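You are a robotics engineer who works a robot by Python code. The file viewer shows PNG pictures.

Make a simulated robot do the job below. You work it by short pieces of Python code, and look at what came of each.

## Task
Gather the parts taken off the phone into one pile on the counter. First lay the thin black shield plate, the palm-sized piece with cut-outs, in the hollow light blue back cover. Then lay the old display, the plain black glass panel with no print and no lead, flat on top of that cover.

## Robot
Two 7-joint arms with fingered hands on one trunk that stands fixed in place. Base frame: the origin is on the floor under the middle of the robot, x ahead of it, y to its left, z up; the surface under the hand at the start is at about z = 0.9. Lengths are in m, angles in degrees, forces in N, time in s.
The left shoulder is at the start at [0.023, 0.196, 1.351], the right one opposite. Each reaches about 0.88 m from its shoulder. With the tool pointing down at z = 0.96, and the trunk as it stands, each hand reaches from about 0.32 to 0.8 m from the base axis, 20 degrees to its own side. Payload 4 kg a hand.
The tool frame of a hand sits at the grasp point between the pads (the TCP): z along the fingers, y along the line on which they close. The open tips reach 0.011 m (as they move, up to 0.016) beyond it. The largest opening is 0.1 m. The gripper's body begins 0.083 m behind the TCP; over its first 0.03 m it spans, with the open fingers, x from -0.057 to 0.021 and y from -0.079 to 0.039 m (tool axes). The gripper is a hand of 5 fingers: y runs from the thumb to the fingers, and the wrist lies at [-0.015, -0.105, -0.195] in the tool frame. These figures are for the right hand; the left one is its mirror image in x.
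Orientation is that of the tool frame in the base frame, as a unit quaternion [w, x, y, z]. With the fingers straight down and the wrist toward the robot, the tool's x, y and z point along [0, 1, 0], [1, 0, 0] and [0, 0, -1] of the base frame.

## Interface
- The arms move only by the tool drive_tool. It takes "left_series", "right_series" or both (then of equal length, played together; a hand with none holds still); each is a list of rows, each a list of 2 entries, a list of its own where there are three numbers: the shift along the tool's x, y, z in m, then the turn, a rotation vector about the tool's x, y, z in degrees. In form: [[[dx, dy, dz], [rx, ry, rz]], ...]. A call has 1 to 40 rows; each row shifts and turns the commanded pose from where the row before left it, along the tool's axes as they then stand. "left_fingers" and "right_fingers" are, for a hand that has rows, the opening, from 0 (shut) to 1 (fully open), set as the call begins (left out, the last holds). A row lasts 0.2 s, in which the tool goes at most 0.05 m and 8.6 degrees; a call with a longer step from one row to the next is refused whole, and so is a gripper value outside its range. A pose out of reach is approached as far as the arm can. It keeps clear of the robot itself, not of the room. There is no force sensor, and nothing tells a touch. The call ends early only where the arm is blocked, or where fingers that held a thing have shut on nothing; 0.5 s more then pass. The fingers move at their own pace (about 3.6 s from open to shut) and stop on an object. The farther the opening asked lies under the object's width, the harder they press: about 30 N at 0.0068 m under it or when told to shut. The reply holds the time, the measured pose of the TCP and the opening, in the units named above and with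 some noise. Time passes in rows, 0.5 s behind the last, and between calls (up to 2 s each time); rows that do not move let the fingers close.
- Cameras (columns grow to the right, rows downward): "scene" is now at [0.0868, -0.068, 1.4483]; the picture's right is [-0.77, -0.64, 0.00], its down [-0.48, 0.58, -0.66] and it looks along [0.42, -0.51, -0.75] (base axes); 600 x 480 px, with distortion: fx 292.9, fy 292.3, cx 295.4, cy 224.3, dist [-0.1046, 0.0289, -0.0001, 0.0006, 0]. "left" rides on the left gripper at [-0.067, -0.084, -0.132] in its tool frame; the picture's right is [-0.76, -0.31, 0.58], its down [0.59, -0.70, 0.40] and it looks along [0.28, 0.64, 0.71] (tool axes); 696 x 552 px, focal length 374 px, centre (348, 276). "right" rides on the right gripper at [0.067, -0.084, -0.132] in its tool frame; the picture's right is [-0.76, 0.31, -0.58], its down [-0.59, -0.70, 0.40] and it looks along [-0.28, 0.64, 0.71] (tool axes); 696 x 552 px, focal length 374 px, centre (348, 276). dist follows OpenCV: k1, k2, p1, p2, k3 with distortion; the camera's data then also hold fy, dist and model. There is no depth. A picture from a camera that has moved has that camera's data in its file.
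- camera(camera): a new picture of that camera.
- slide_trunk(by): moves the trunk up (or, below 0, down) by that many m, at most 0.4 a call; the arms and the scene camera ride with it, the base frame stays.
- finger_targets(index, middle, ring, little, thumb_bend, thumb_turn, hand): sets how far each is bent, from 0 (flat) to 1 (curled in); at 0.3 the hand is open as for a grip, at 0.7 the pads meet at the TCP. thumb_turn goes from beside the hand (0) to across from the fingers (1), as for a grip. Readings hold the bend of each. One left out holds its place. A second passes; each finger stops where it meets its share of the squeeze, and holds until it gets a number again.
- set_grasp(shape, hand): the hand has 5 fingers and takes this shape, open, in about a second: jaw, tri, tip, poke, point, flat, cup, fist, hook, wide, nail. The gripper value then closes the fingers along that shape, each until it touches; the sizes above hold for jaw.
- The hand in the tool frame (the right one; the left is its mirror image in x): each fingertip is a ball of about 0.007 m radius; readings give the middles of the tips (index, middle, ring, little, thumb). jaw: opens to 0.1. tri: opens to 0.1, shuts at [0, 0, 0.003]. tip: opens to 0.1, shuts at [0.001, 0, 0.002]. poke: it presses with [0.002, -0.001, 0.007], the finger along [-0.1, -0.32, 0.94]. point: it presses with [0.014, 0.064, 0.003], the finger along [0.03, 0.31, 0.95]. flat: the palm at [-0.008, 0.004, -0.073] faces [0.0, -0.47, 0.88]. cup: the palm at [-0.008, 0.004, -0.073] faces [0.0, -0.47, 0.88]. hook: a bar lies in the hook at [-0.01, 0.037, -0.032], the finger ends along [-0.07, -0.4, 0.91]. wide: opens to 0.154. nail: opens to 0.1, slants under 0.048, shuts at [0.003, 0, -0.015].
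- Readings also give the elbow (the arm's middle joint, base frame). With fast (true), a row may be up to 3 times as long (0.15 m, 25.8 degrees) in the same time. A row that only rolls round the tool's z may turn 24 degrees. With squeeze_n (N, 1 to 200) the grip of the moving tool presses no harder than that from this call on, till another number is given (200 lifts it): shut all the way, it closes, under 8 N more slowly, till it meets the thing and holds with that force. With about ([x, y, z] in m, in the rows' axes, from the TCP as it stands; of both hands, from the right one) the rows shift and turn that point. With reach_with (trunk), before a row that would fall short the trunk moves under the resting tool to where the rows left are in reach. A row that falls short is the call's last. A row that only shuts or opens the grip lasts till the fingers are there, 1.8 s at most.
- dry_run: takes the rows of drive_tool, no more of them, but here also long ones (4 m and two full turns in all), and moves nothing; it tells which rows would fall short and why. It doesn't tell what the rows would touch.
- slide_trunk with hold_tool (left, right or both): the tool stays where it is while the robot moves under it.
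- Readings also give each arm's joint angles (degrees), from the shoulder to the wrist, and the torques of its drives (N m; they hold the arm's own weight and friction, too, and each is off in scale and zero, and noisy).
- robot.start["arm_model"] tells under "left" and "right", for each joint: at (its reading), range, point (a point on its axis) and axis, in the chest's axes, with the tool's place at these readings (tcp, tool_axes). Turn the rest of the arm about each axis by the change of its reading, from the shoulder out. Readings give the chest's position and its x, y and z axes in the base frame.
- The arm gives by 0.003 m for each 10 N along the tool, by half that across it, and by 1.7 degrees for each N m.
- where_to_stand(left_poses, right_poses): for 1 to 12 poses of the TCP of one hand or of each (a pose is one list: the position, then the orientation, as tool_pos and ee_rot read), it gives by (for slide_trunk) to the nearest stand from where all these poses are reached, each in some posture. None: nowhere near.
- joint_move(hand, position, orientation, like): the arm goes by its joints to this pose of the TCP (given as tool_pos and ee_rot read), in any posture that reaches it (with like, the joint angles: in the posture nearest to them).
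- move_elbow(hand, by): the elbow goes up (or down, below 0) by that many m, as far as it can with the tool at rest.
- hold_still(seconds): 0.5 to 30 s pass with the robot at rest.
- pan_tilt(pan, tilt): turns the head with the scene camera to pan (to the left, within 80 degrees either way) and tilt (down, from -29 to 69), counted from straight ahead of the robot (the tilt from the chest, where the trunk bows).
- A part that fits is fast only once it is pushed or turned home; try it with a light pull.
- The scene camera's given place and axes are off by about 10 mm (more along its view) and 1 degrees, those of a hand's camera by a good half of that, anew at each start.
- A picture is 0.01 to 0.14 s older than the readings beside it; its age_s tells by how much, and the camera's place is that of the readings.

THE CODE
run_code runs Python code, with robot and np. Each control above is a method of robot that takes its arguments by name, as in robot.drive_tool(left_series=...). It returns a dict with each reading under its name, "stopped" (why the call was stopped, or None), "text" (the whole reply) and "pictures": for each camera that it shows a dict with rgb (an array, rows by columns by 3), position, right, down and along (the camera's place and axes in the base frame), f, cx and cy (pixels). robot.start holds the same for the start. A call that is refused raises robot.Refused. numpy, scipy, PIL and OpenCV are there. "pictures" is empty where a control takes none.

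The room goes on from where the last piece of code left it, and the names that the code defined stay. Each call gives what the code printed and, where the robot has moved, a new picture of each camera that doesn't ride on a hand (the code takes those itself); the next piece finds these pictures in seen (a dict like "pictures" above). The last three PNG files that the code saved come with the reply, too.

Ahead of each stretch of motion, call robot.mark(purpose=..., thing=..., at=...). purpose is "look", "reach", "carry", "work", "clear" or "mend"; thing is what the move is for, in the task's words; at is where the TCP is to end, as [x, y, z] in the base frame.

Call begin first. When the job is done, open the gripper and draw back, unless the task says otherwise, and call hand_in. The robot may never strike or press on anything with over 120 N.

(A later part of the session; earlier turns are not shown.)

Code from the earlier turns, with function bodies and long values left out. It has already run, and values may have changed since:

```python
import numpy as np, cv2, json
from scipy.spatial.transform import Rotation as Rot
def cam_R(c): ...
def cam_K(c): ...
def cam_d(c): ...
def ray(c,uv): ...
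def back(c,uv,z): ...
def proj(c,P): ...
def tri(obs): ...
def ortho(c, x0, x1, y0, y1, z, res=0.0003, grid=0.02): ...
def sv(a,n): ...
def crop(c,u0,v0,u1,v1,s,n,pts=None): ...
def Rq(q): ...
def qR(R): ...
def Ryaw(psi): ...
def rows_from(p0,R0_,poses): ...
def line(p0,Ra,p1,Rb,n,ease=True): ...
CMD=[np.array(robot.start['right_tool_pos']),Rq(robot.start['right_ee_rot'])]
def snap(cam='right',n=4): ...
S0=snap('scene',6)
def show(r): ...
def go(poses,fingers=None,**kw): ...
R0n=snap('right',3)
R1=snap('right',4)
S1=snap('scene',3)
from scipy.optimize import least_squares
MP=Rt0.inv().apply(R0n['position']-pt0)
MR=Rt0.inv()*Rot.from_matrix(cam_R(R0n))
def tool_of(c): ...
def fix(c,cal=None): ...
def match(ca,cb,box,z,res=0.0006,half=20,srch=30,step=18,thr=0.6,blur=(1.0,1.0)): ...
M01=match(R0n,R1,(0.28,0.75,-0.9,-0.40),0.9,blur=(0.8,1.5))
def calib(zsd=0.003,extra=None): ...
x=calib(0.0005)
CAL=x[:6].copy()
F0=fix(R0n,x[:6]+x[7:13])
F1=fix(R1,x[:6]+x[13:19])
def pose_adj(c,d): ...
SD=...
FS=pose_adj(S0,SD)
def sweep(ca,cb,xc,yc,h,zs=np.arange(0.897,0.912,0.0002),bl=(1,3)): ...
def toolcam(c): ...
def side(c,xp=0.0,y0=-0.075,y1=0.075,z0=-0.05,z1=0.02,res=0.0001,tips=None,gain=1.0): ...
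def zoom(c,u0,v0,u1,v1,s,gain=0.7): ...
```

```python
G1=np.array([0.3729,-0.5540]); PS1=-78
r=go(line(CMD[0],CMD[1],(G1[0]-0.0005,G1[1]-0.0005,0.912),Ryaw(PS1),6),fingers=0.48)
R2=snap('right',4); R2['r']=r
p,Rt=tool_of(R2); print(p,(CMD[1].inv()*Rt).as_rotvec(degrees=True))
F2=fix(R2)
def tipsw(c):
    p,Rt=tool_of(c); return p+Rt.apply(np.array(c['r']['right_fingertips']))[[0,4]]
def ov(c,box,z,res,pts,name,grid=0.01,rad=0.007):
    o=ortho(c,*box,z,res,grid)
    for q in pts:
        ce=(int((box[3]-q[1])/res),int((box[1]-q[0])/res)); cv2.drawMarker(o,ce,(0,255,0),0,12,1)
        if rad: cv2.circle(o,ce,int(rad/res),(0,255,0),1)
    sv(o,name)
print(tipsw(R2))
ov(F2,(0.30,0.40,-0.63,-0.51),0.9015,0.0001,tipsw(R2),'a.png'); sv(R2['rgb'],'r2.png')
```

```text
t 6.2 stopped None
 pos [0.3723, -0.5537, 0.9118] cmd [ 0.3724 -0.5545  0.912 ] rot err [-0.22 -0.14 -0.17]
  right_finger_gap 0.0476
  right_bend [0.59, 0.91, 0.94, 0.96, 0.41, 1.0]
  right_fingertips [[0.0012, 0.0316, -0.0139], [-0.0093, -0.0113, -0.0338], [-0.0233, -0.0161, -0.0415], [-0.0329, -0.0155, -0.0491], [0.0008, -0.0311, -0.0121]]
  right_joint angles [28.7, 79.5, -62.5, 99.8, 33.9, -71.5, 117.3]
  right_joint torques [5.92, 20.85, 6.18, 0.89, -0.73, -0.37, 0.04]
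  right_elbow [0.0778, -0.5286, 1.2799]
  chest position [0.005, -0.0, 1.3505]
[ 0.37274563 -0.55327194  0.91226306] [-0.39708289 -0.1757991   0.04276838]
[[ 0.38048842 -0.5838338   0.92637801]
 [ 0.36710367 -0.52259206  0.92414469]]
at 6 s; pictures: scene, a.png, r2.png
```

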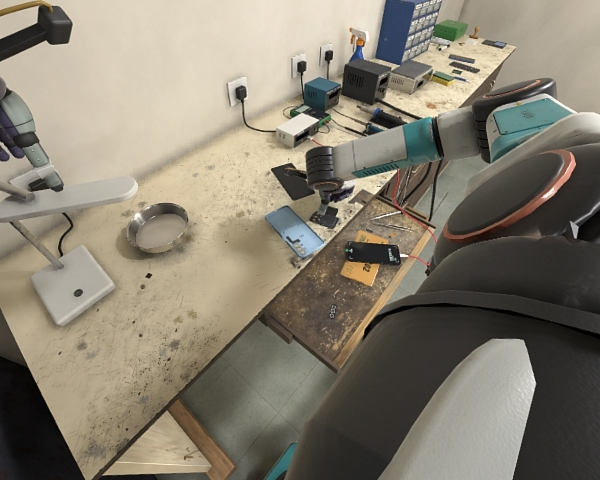

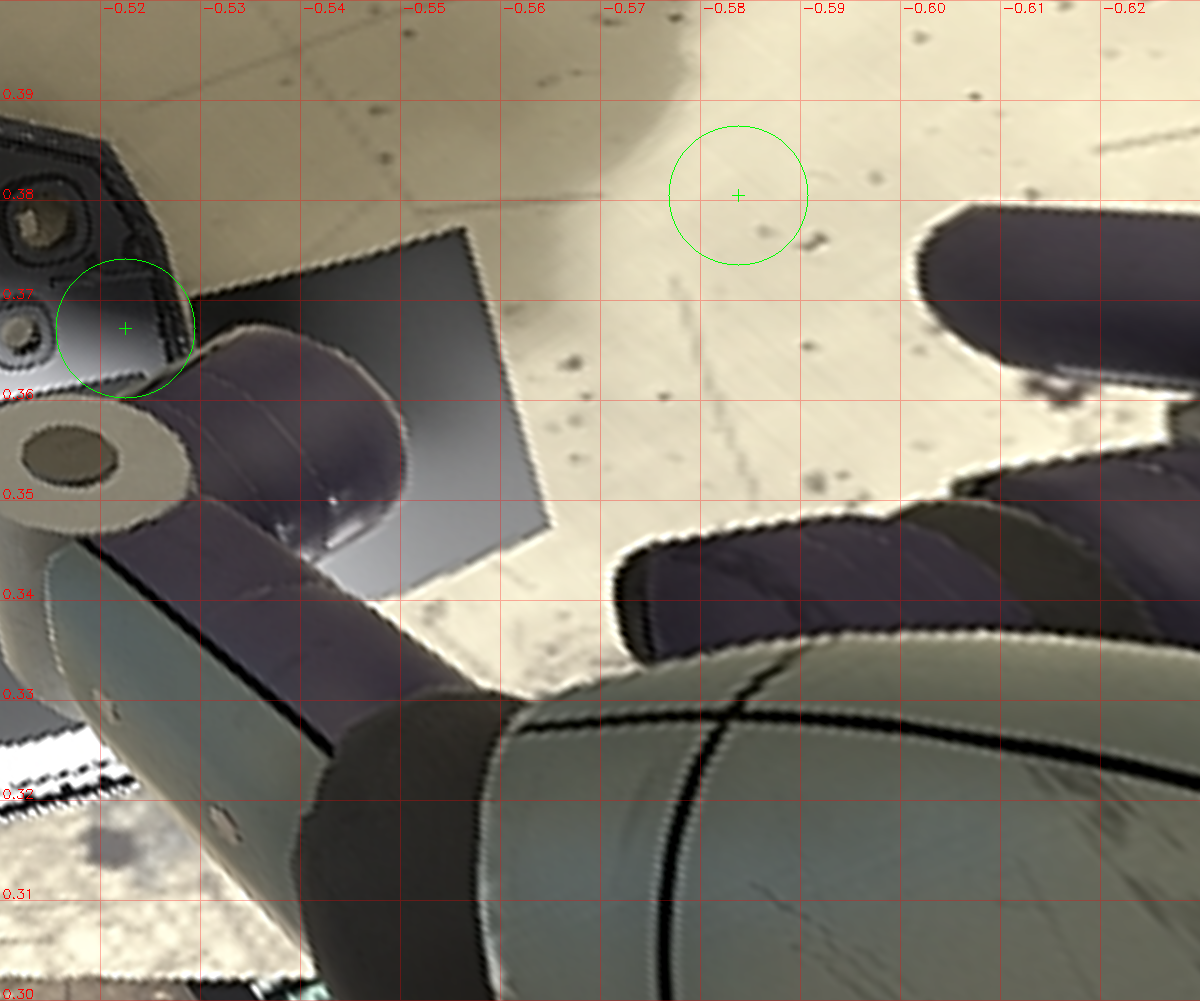

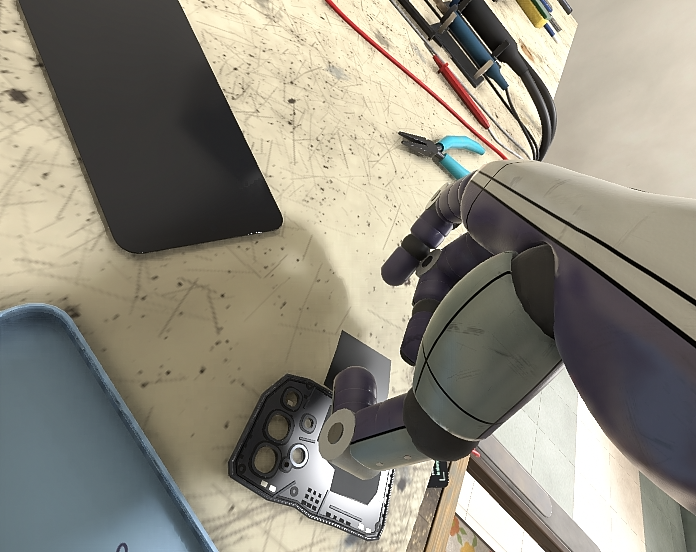

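```python
R2b=snap('right',4); R2b['r']=R2['r']; S2=snap('scene',4)
print(np.abs(R2b['rgb'].astype(int)-R2['rgb']).mean(), tool_of(R2b)[0])
M12=match(fix(R1),fix(R2),(0.28,0.62,-0.85,-0.44),0.9,res=0.0004,half=22,srch=8,step=20,blur=(1,1.3)); print(len(M12))
M02=match(fix(R0n),fix(R2),(0.28,0.62,-0.85,-0.44),0.9,res=0.0006,half=20,srch=8,blur=(0.8,1.5)); print(len(M02))
PAIRS=[(R0n,R1,M01),(R1,R2,M12)]+([(R0n,R2,M02)] if len(M02) else [])
x=calib(0.0005); print(np.round(x[7:].reshape(-1,6)*1e3,2))
CAL=x[:6].copy(); F0=fix(R0n,x[:6]+x[7:13]); F1=fix(R1,x[:6]+x[13:19]); F2=fix(R2b,x[:6]+x[19:25])
ov(F2,(0.30,0.41,-0.59,-0.44),0.9015,0.0001,tipsw(R2),'a.png')
sv(np.concatenate([ortho(pose_adj(S1,SD),0.28,0.66,-0.70,-0.34,0.9,0.0005),ortho(pose_adj(S2,SD),0.28,0.66,-0.70,-0.34,0.9,0.0005)],1),'b.png')
sv(zoom(R2b,215,235,445,552,4),'c.png')
```

```text
9.177976116108612 [ 0.37274563 -0.55327194  0.91226306]
483
30
cal mm [ 0.97 -7.11  3.47] deg [-0.14  0.14  0.23] z 0.9 sd [0.74 1.73 0.67 0.66 0.84 9.45 0.5 ] res [np.float64(0.07), np.float64(0.03), np.float64(0.05)]
[[-0.01 -0.01 -0.08 -0.43 -0.9  -0.08]
 [ 0.3   0.04  0.26  0.58 -0.02 -0.1 ]
 [-0.29 -0.03 -0.17 -0.16  0.93  0.21]]
at 6 s; pictures: a.png, b.png, c.png
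```

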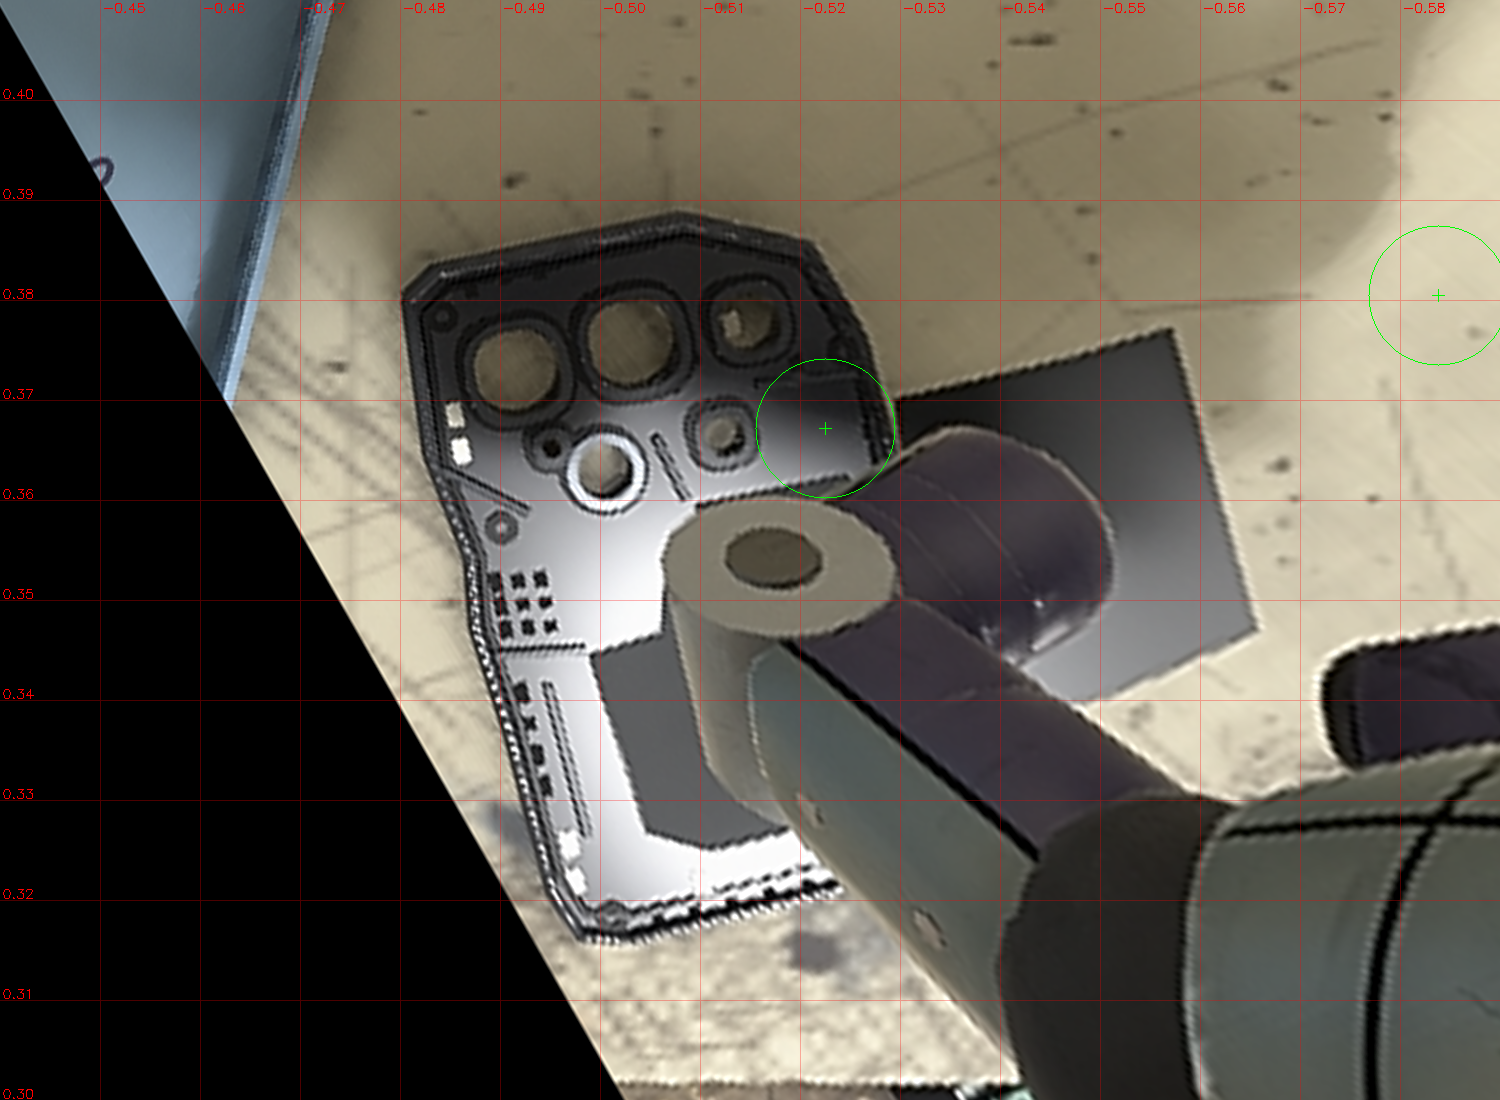

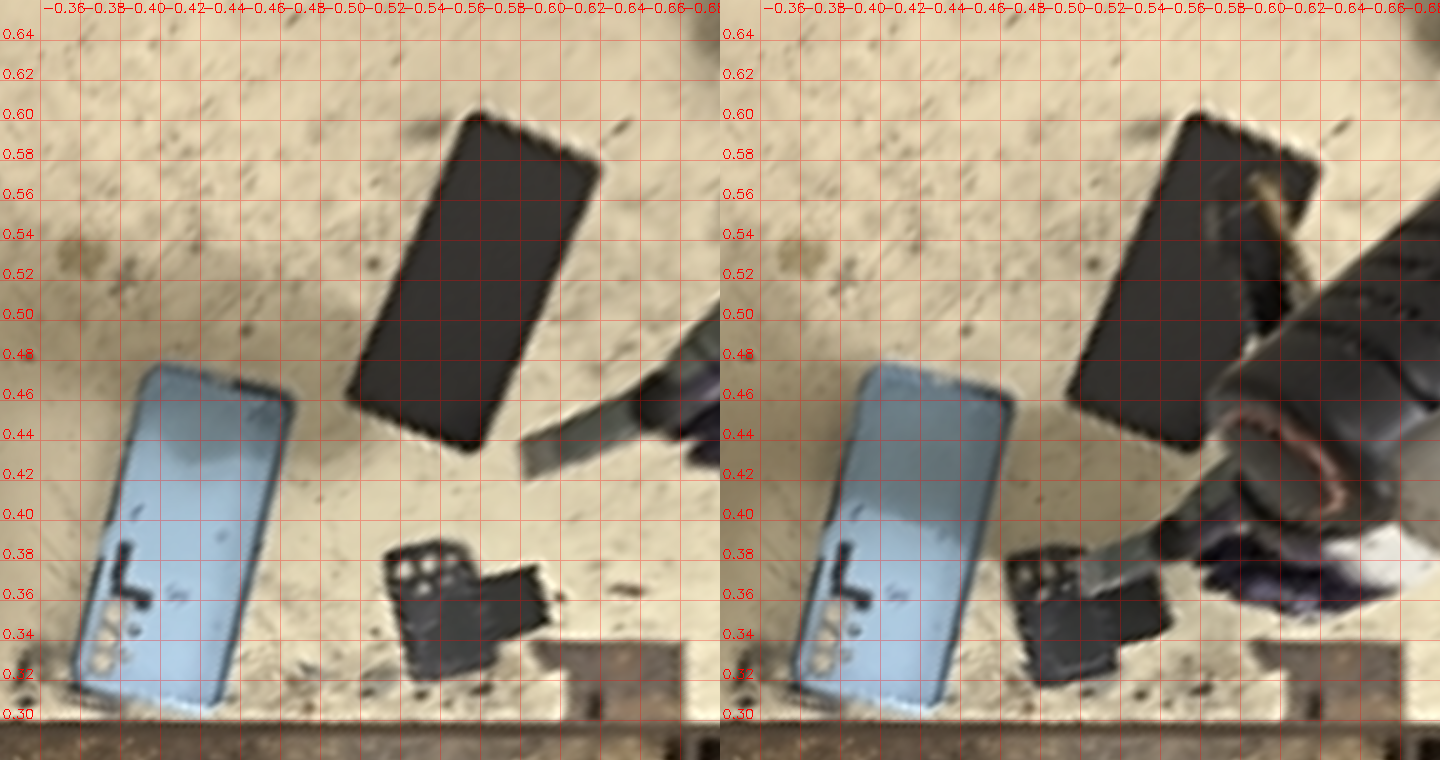

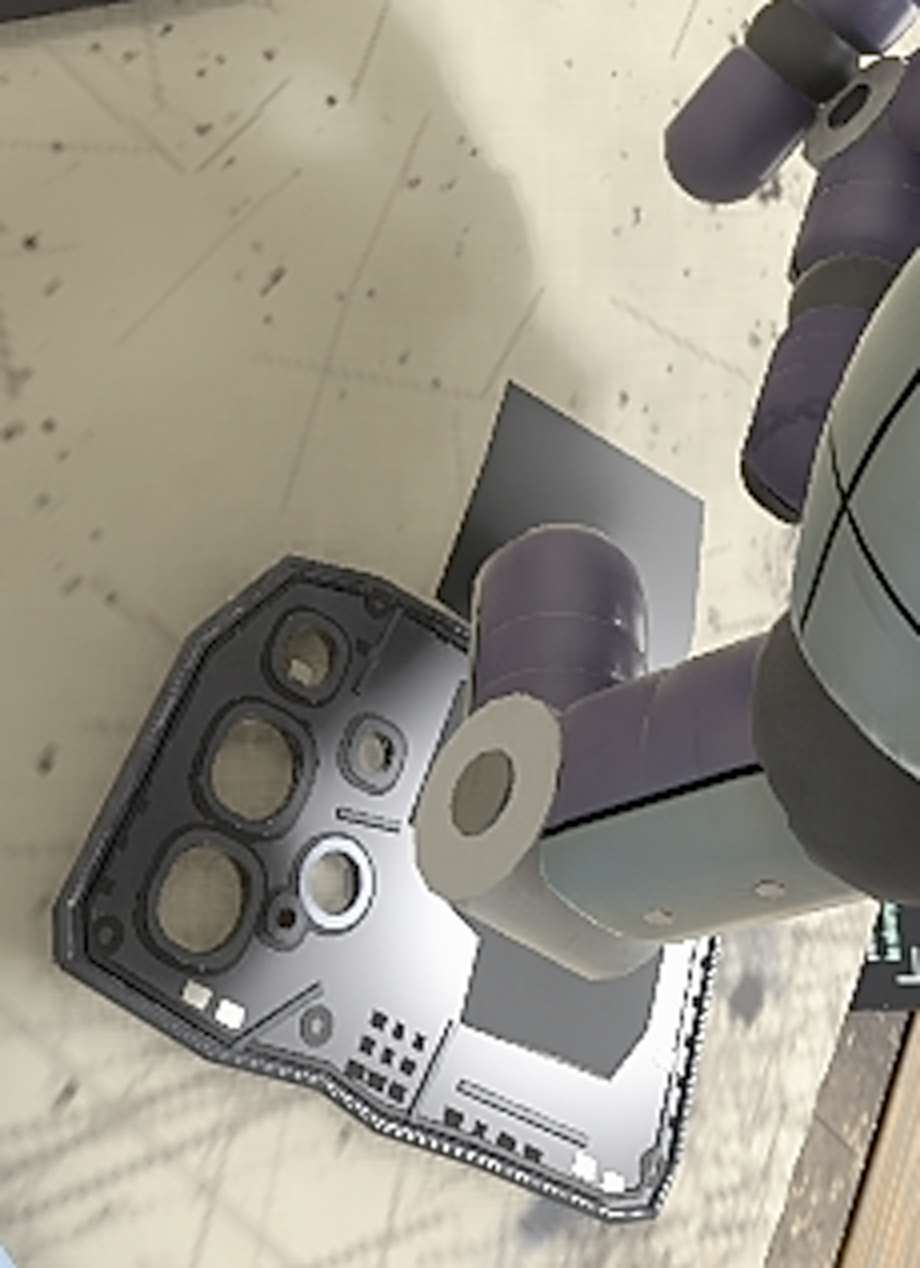

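```python
G1=np.array([0.3714,-0.5075])
robot.mark(purpose='reach',thing='shield plate',at=[G1[0],G1[1],0.896])
p0=CMD[0].copy(); Rg=Ryaw(PS1)
fr=[0.15,0.45,0.77,0.95,1,1,1]; zs=[0.912,0.912,0.911,0.909,0.905,0.901,0.8985]
poses=[(np.r_[p0[:2]+(G1-p0[:2])*f,z],Rg) for f,z in zip(fr,zs)]
r=go(poses)
R3=snap('right',4); R3['r']=r
p,Rt=tool_of(R3); print(p,(CMD[1].inv()*Rt).as_rotvec(degrees=True)); print(tipsw(R3))
F3=fix(R3)
ov(F3,(0.30,0.41,-0.59,-0.44),0.9015,0.0001,tipsw(R3),'a.png'); sv(R3['rgb'],'r2.png'); sv(zoom(R3,245,235,445,500,5),'c.png')
```

```text
t 7.9 stopped None
 pos [0.372, -0.5083, 0.9006] cmd [ 0.3714 -0.5075  0.8985] rot err [-0.34 -0.04 -0.17]
  right_finger_gap 0.0476
  right_bend [0.59, 0.91, 0.94, 0.96, 0.41, 1.0]
  right_fingertips [[0.0012, 0.0316, -0.0139], [-0.0093, -0.0113, -0.0338], [-0.0233, -0.0161, -0.0415], [-0.0329, -0.0155, -0.0491], [0.0008, -0.0311, -0.0121]]
  right_joint angles [28.0, 75.5, -62.5, 103.9, 30.7, -77.7, 121.7]
  right_joint torques [6.03, 18.54, 5.9, 1.23, -0.76, -0.3, 0.04]
  right_elbow [0.0867, -0.5226, 1.259]
  chest position [0.005, -0.0, 1.3505]
[ 0.37179918 -0.5070945   0.90075603] [-0.56700179 -0.21090818  0.01236089]
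[[ 0.37955806 -0.53760935  0.91496356]
 [ 0.36614069 -0.4763818   0.91254464]]
at 8 s; pictures: scene, a.png, r2.png, c.png
```

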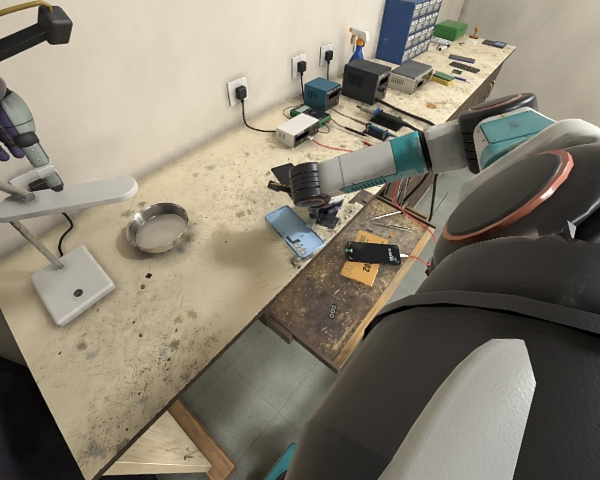

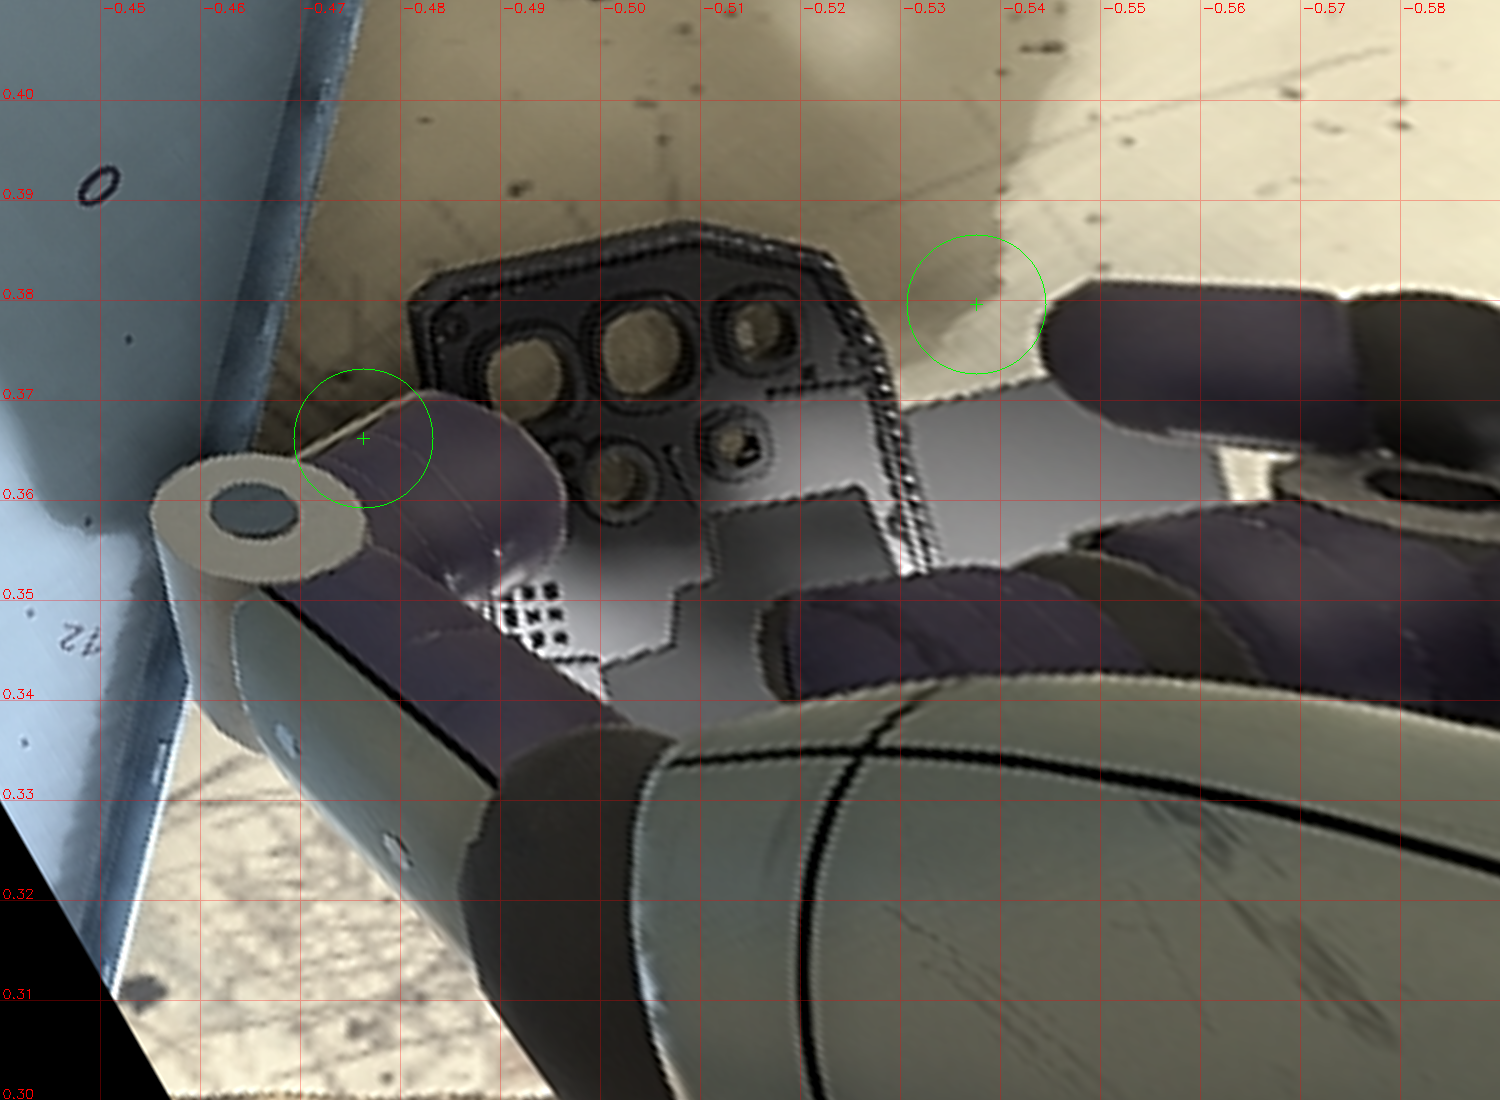

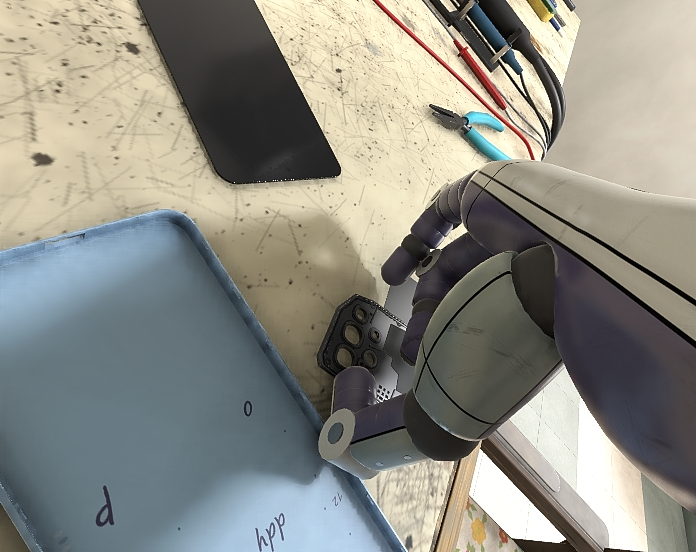

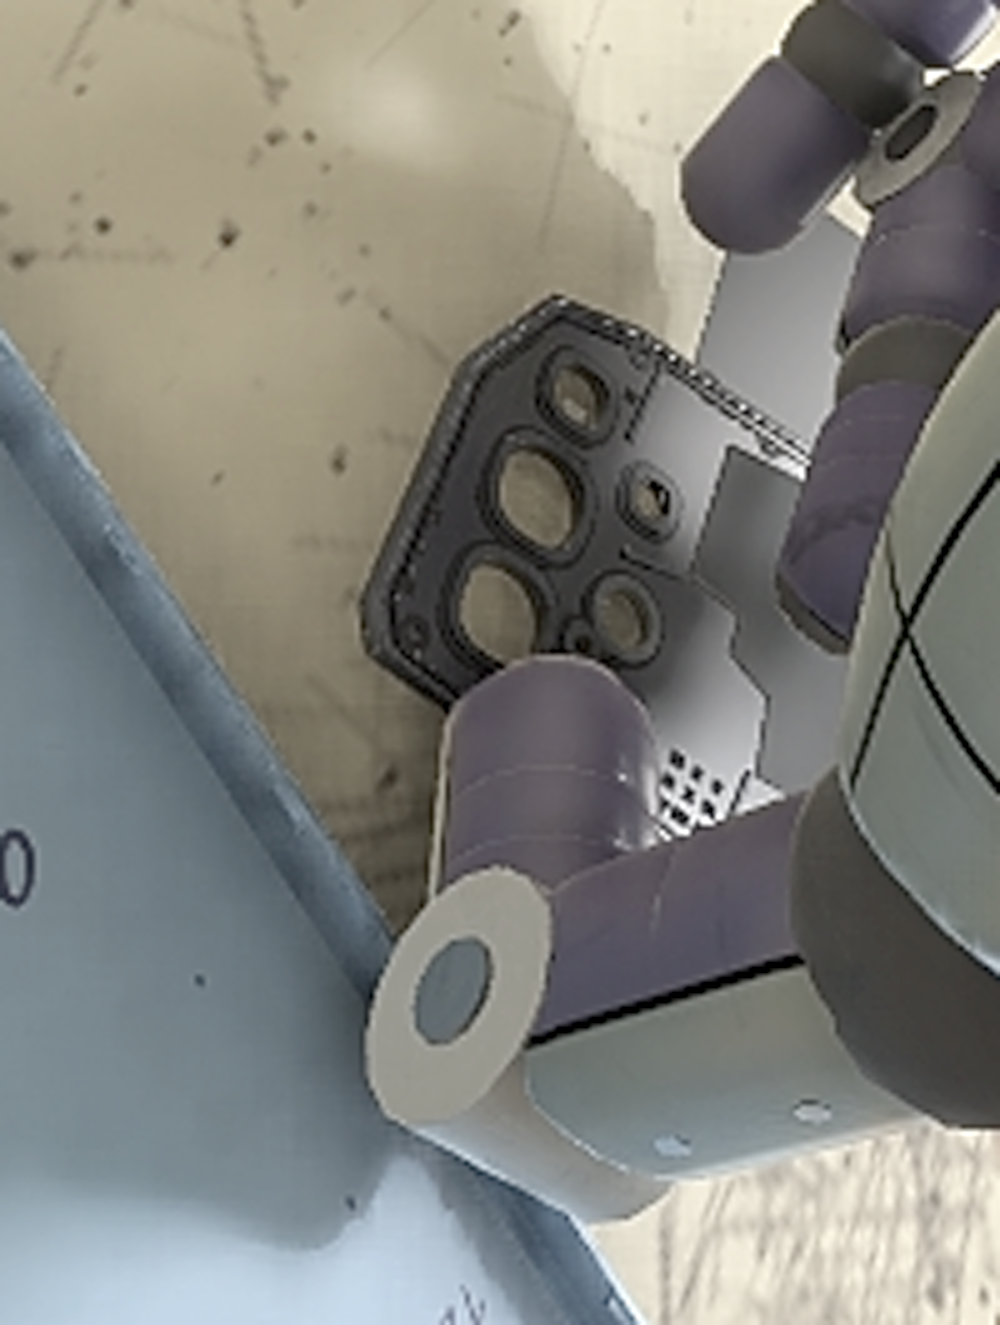

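```python
def localize(c,refs,box=(0.28,0.70,-0.85,-0.30),res=0.0004,srch=10,step=20,blur=(1,1.3),init=None):
    F=fix(c) if init is None else init; P=[];uv=[]
    for ref in refs:
        M=match(ref,F,box,0.9,res=res,half=22,srch=srch,step=step,blur=blur)
        if len(M): P.append(back(ref,M[:,:2],0.9)); uv.append(M[:,2:4])
    P=np.concatenate(P); uv=np.concatenate(uv)
    s=least_squares(lambda d:np.r_[(proj(pose_adj(F,d),P)-uv).ravel()/0.2,d[:3]/0.003,d[3:]/0.01],np.zeros(6),loss='soft_l1',x_scale=1e-3)
    G=pose_adj(F,s.x); Rt=Rot.from_matrix(cam_R(G))*(Rot.from_rotvec(CAL[3:6])*MR).inv(); p=G['position']-Rt.apply(MP+CAL[:3])
    G['tp']=p; G['tR']=Rt
    print('n',len(P),'res',round(np.median(np.abs(s.fun))*0.2,2),'true tcp',np.round(p,4),'vs cmd mm',np.round((p-CMD[0])*1e3,1),'rot',np.round((CMD[1].inv()*Rt).as_rotvec(degrees=True),2),'read',np.round(tool_of(c)[0],4))
    if 'r' in c: G['tips']=p+Rt.apply(np.array(c['r']['right_fingertips']))[[0,4]]; print(np.round(G['tips'],4))
    return G
G2=localize(R2,[F1]); G3=localize(R3,[F1,F2])
ov(G3,(0.30,0.41,-0.59,-0.44),0.9015,0.0001,G3['tips'],'a.png')
print('cover rim',sweep(F2,G3,0.457,-0.478,0.006,bl=(1,1)),sweep(F1,G3,0.457,-0.478,0.006,bl=(1,1)))
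print('plate rim',sweep(F2,G3,0.387,-0.508,0.004,bl=(1,1)),sweep(F2,G3,0.385,-0.521,0.004,bl=(1,1)),sweep(F2,G3,0.382,-0.482,0.004,bl=(1,1)))
print('disp',sweep(F2,G3,0.437,-0.577,0.008,bl=(1,1)),sweep(F2,G3,0.463,-0.515,0.008,bl=(1,1)))
sv(zoom(R2b,70,170,300,270,6),'c.png')
```

```text
n 483 res 0.03 true tcp [ 0.3725 -0.5533  0.9124] vs cmd mm [  1.1 -45.8  13.9] rot [-0.39 -0.1   0.05] read [ 0.3727 -0.5533  0.9123]
[[ 0.3803 -0.5838  0.9265]
 [ 0.3669 -0.5226  0.9243]]
n 489 res 0.03 true tcp [ 0.3725 -0.5066  0.8997] vs cmd mm [1.1 0.9 1.2] rot [-0.43 -0.14  0.05] read [ 0.3718 -0.5071  0.9008]
[[ 0.3802 -0.5372  0.9139]
 [ 0.3668 -0.4759  0.9116]]
cover rim (np.float64(0.9074), np.float64(0.883)) (np.float64(0.9072), np.float64(0.816))
plate rim (np.float64(0.9006), np.float64(0.986)) (np.float64(0.9016), np.float64(0.972)) (np.float64(0.9002), np.float64(0.872))
disp (np.float64(0.902), np.float64(0.952)) (np.float64(0.9004), np.float64(0.943))
at 8 s; pictures: a.png, c.png
```

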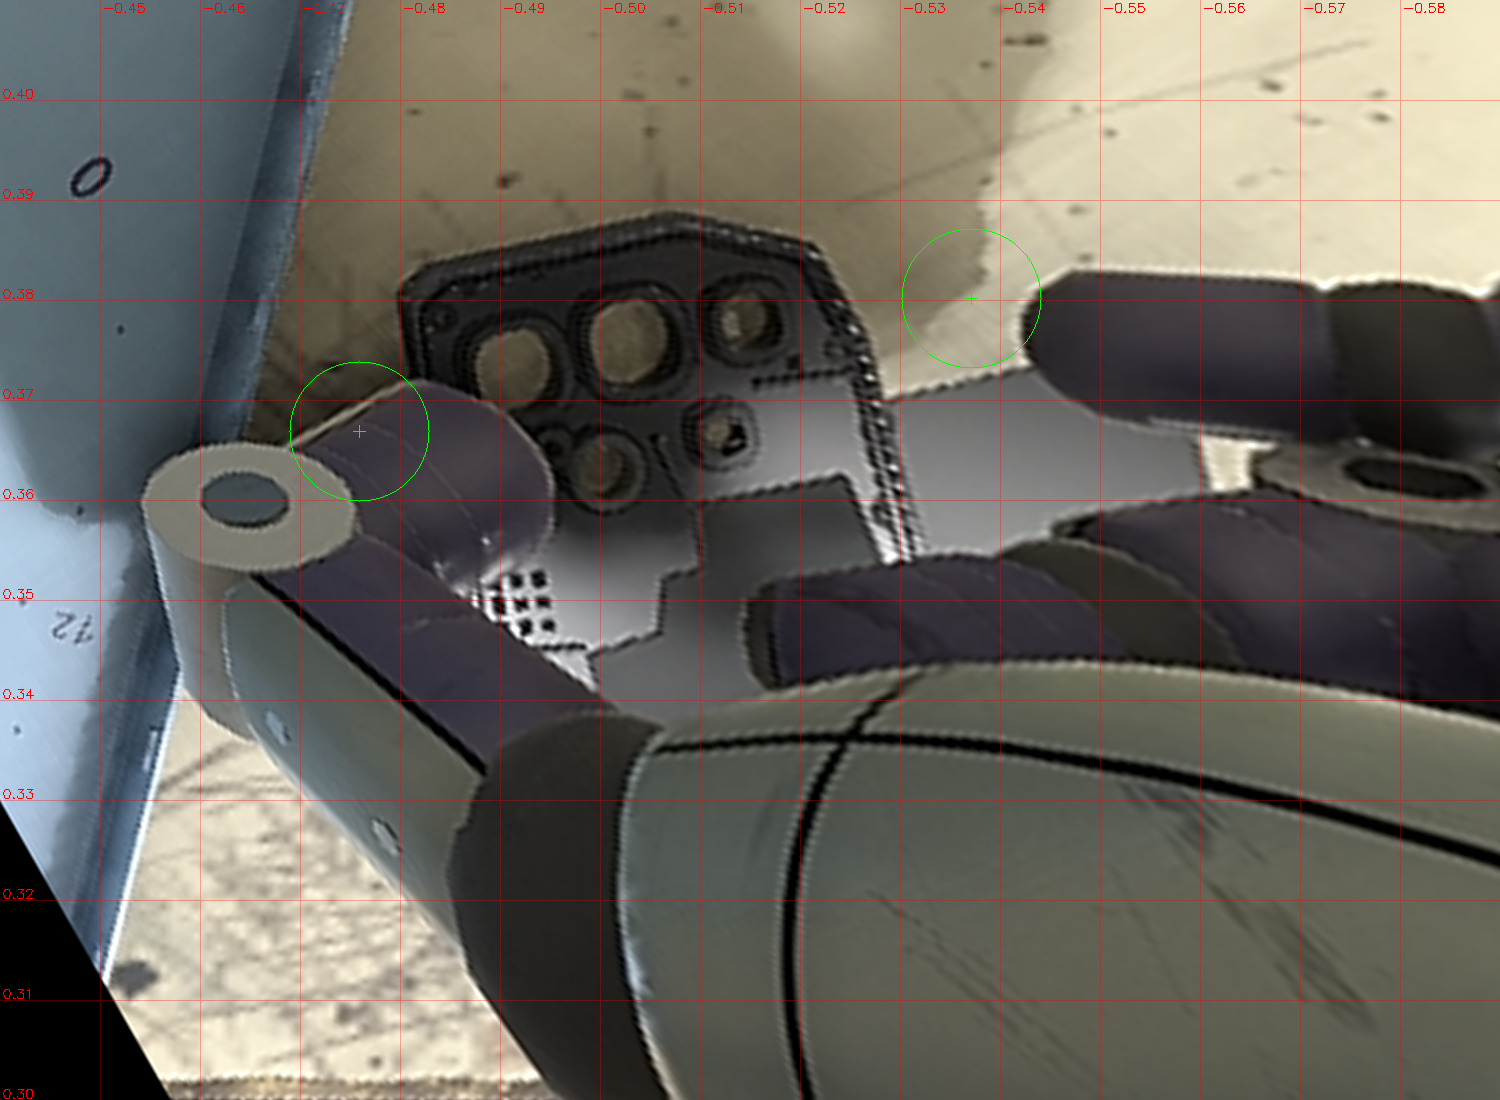

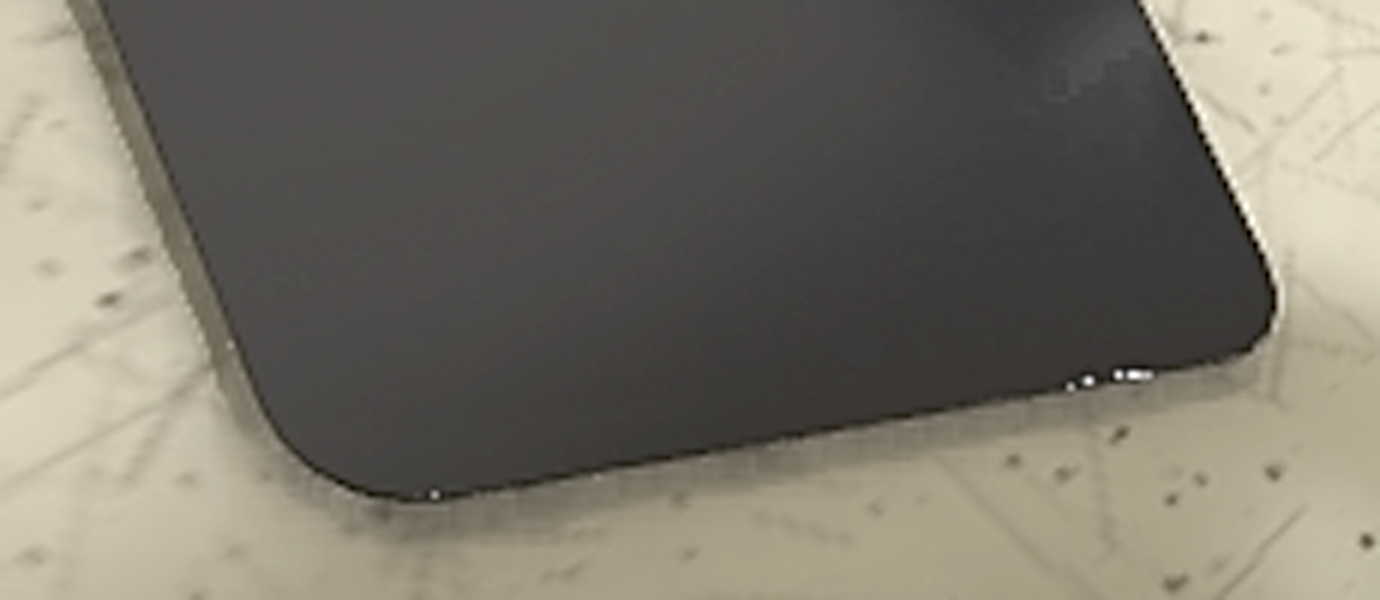

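```python
G1=G1+np.array([-0.0009,0.0])
r=go([(np.r_[G1,0.896],Rg),(np.r_[G1,0.8938],Rg)])
R4=snap('right',3); R4['r']=r; G4=localize(R4,[F1,F2])
ov(G4,(0.30,0.41,-0.59,-0.44),0.9015,0.0001,G4['tips'],'a.png')
```

```text
t 8.9 stopped None
 pos [0.3723, -0.5084, 0.8969] cmd [ 0.3705 -0.5075  0.8938] rot err [ 0.01 -0.11 -0.17]
  right_finger_gap 0.0472
  right_bend [0.59, 0.91, 0.94, 0.96, 0.42, 1.0]
  right_fingertips [[0.0012, 0.0316, -0.0139], [-0.0093, -0.0113, -0.0338], [-0.0233, -0.0161, -0.0415], [-0.0329, -0.0155, -0.0491], [0.0013, -0.0306, -0.0129]]
  right_joint angles [27.7, 75.4, -62.6, 103.6, 30.7, -77.2, 121.8]
  right_joint torques [5.25, 16.98, 4.88, 0.93, -0.29, 0.01, -0.02]
  right_elbow [0.0891, -0.5225, 1.2579]
  chest position [0.0046, 0.0003, 1.3506]
n 857 res 0.02 true tcp [ 0.3718 -0.5062  0.8972] vs cmd mm [1.3 1.3 3.4] rot [-0.2  -0.01  0.06] read [ 0.3712 -0.5049  0.8976]
[[ 0.3795 -0.5368  0.9112]
 [ 0.3667 -0.476   0.91  ]]
at 9 s; pictures: scene, a.png
```

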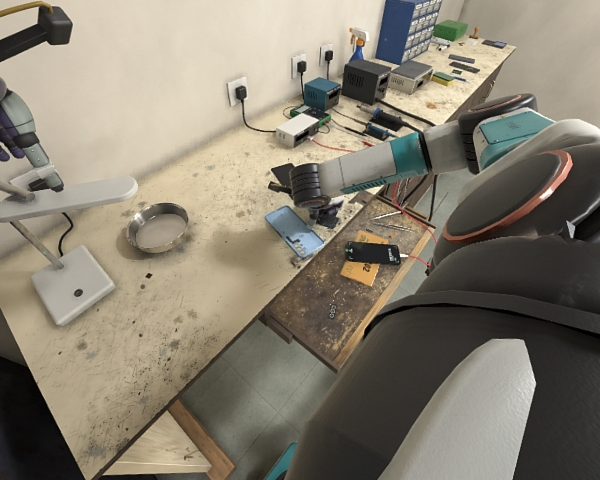

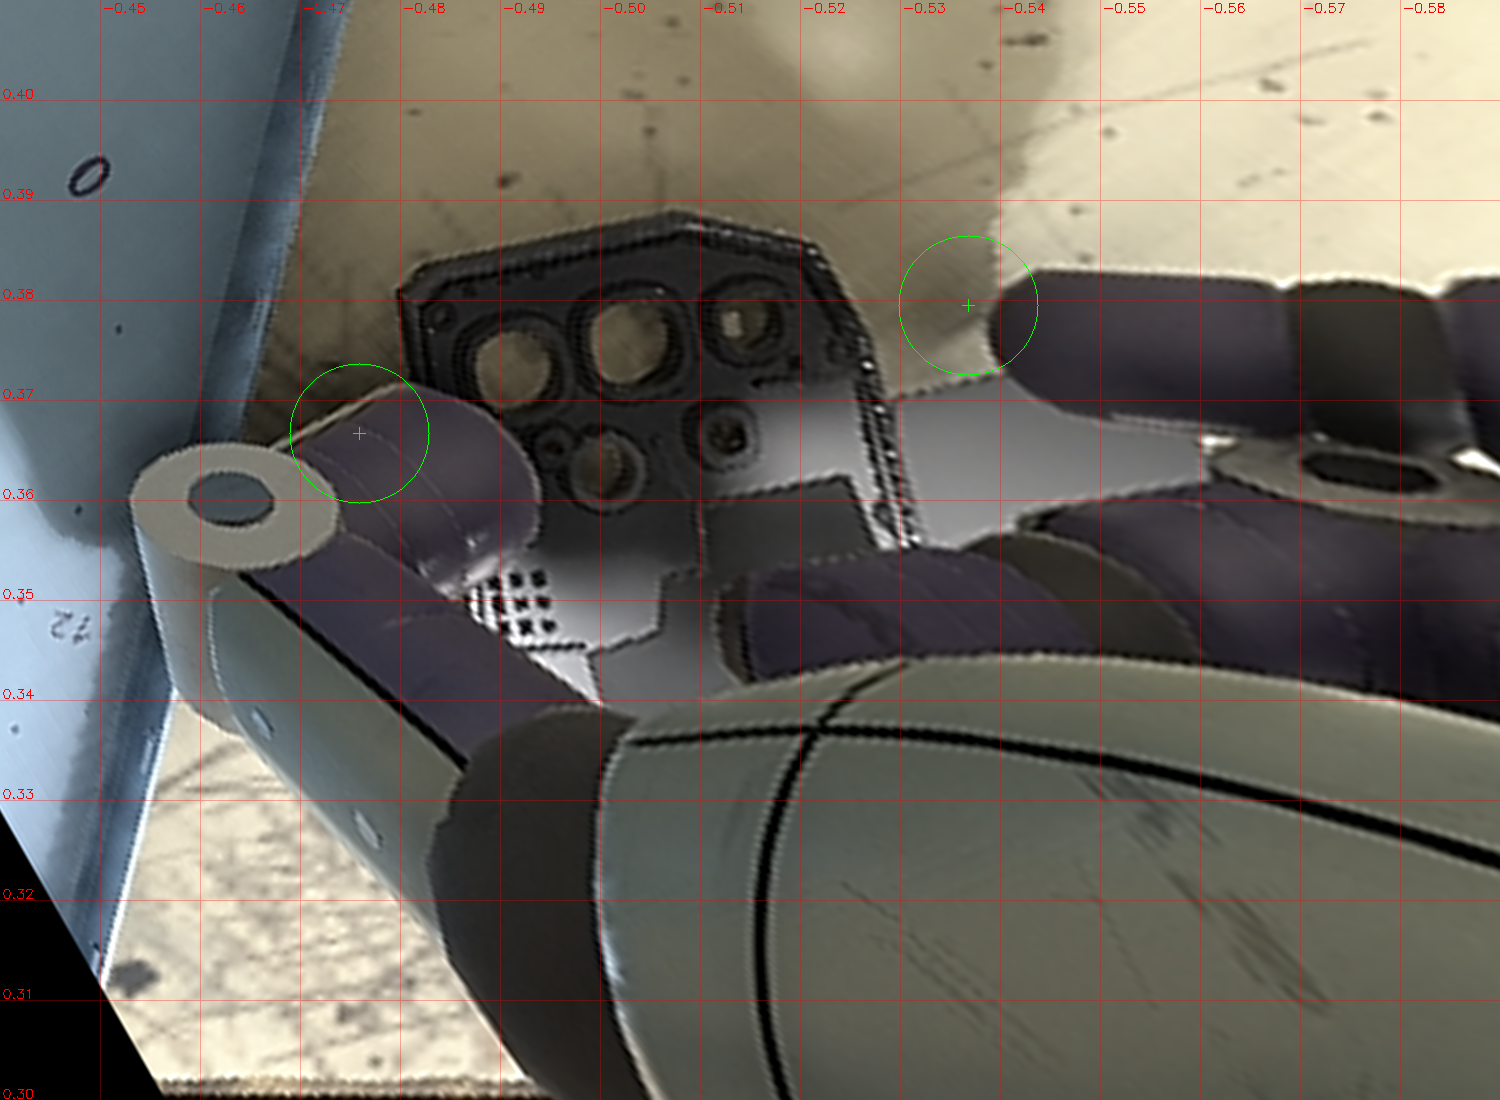

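```python
Rg1=Rg*Rot.from_euler('x',1.3,degrees=True)
r=go([(np.r_[G1,0.8925],Rg1)])
r=go([(CMD[0],CMD[1])],fingers=0.0,squeeze_n=5)
R5=snap('right',3); R5['r']=r; G5=localize(R5,[F1,F2])
ov(G5,(0.30,0.41,-0.59,-0.44),0.9015,0.0001,G5['tips'],'a.png'); sv(zoom(R5,245,235,445,500,5),'c.png')
```

```text
t 9.5 stopped None
 pos [0.3717, -0.5079, 0.8961] cmd [ 0.3705 -0.5075  0.8925] rot err [ 0.17  0.27 -0.18]
  right_finger_gap 0.0477
  right_bend [0.59, 0.91, 0.94, 0.96, 0.41, 1.0]
  right_fingertips [[0.0012, 0.0316, -0.0139], [-0.0093, -0.0113, -0.0338], [-0.0233, -0.0161, -0.0415], [-0.0329, -0.0155, -0.0491], [0.0007, -0.0309, -0.0123]]
  right_joint angles [27.6, 75.9, -62.3, 103.2, 32.3, -75.7, 121.1]
  right_joint torques [4.64, 16.8, 4.21, 1.14, -0.13, -0.09, -0.03]
  right_elbow [0.0849, -0.5198, 1.26]
  chest position [0.0045, 0.0004, 1.3505]
t 13.8 stopped None
 pos [0.3706, -0.5069, 0.8932] cmd [ 0.3705 -0.5075  0.8925] rot err [ 0.08  0.03 -0.06]
  right_finger_gap 0.0069
  right_bend [0.76, 0.95, 0.97, 1.0, 0.54, 1.0]
  right_fingertips [[0.0038, 0.0105, -0.0156], [-0.0078, -0.0139, -0.0389], [-0.0228, -0.0174, -0.0453], [-0.0319, -0.0181, -0.0547], [0.0031, -0.007, -0.0159]]
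  right_joint angles [27.5, 75.6, -62.4, 102.9, 31.9, -75.7, 121.2]
  right_joint torques [6.35, 18.93, 6.01, 1.28, -0.62, -0.34, 0.01]
  right_elbow [0.0881, -0.522, 1.2577]
  chest position [0.0049, -0.0, 1.3505]
n 794 res 0.02 true tcp [ 0.3711 -0.5063  0.8932] vs cmd mm [0.6 1.2 0.7] rot [-0.15  0.03  0.03] read [ 0.3704 -0.5063  0.8934]
[[ 0.3771 -0.5161  0.9086]
 [ 0.3728 -0.4992  0.9093]]
at 14 s; pictures: scene, a.png, c.png
```

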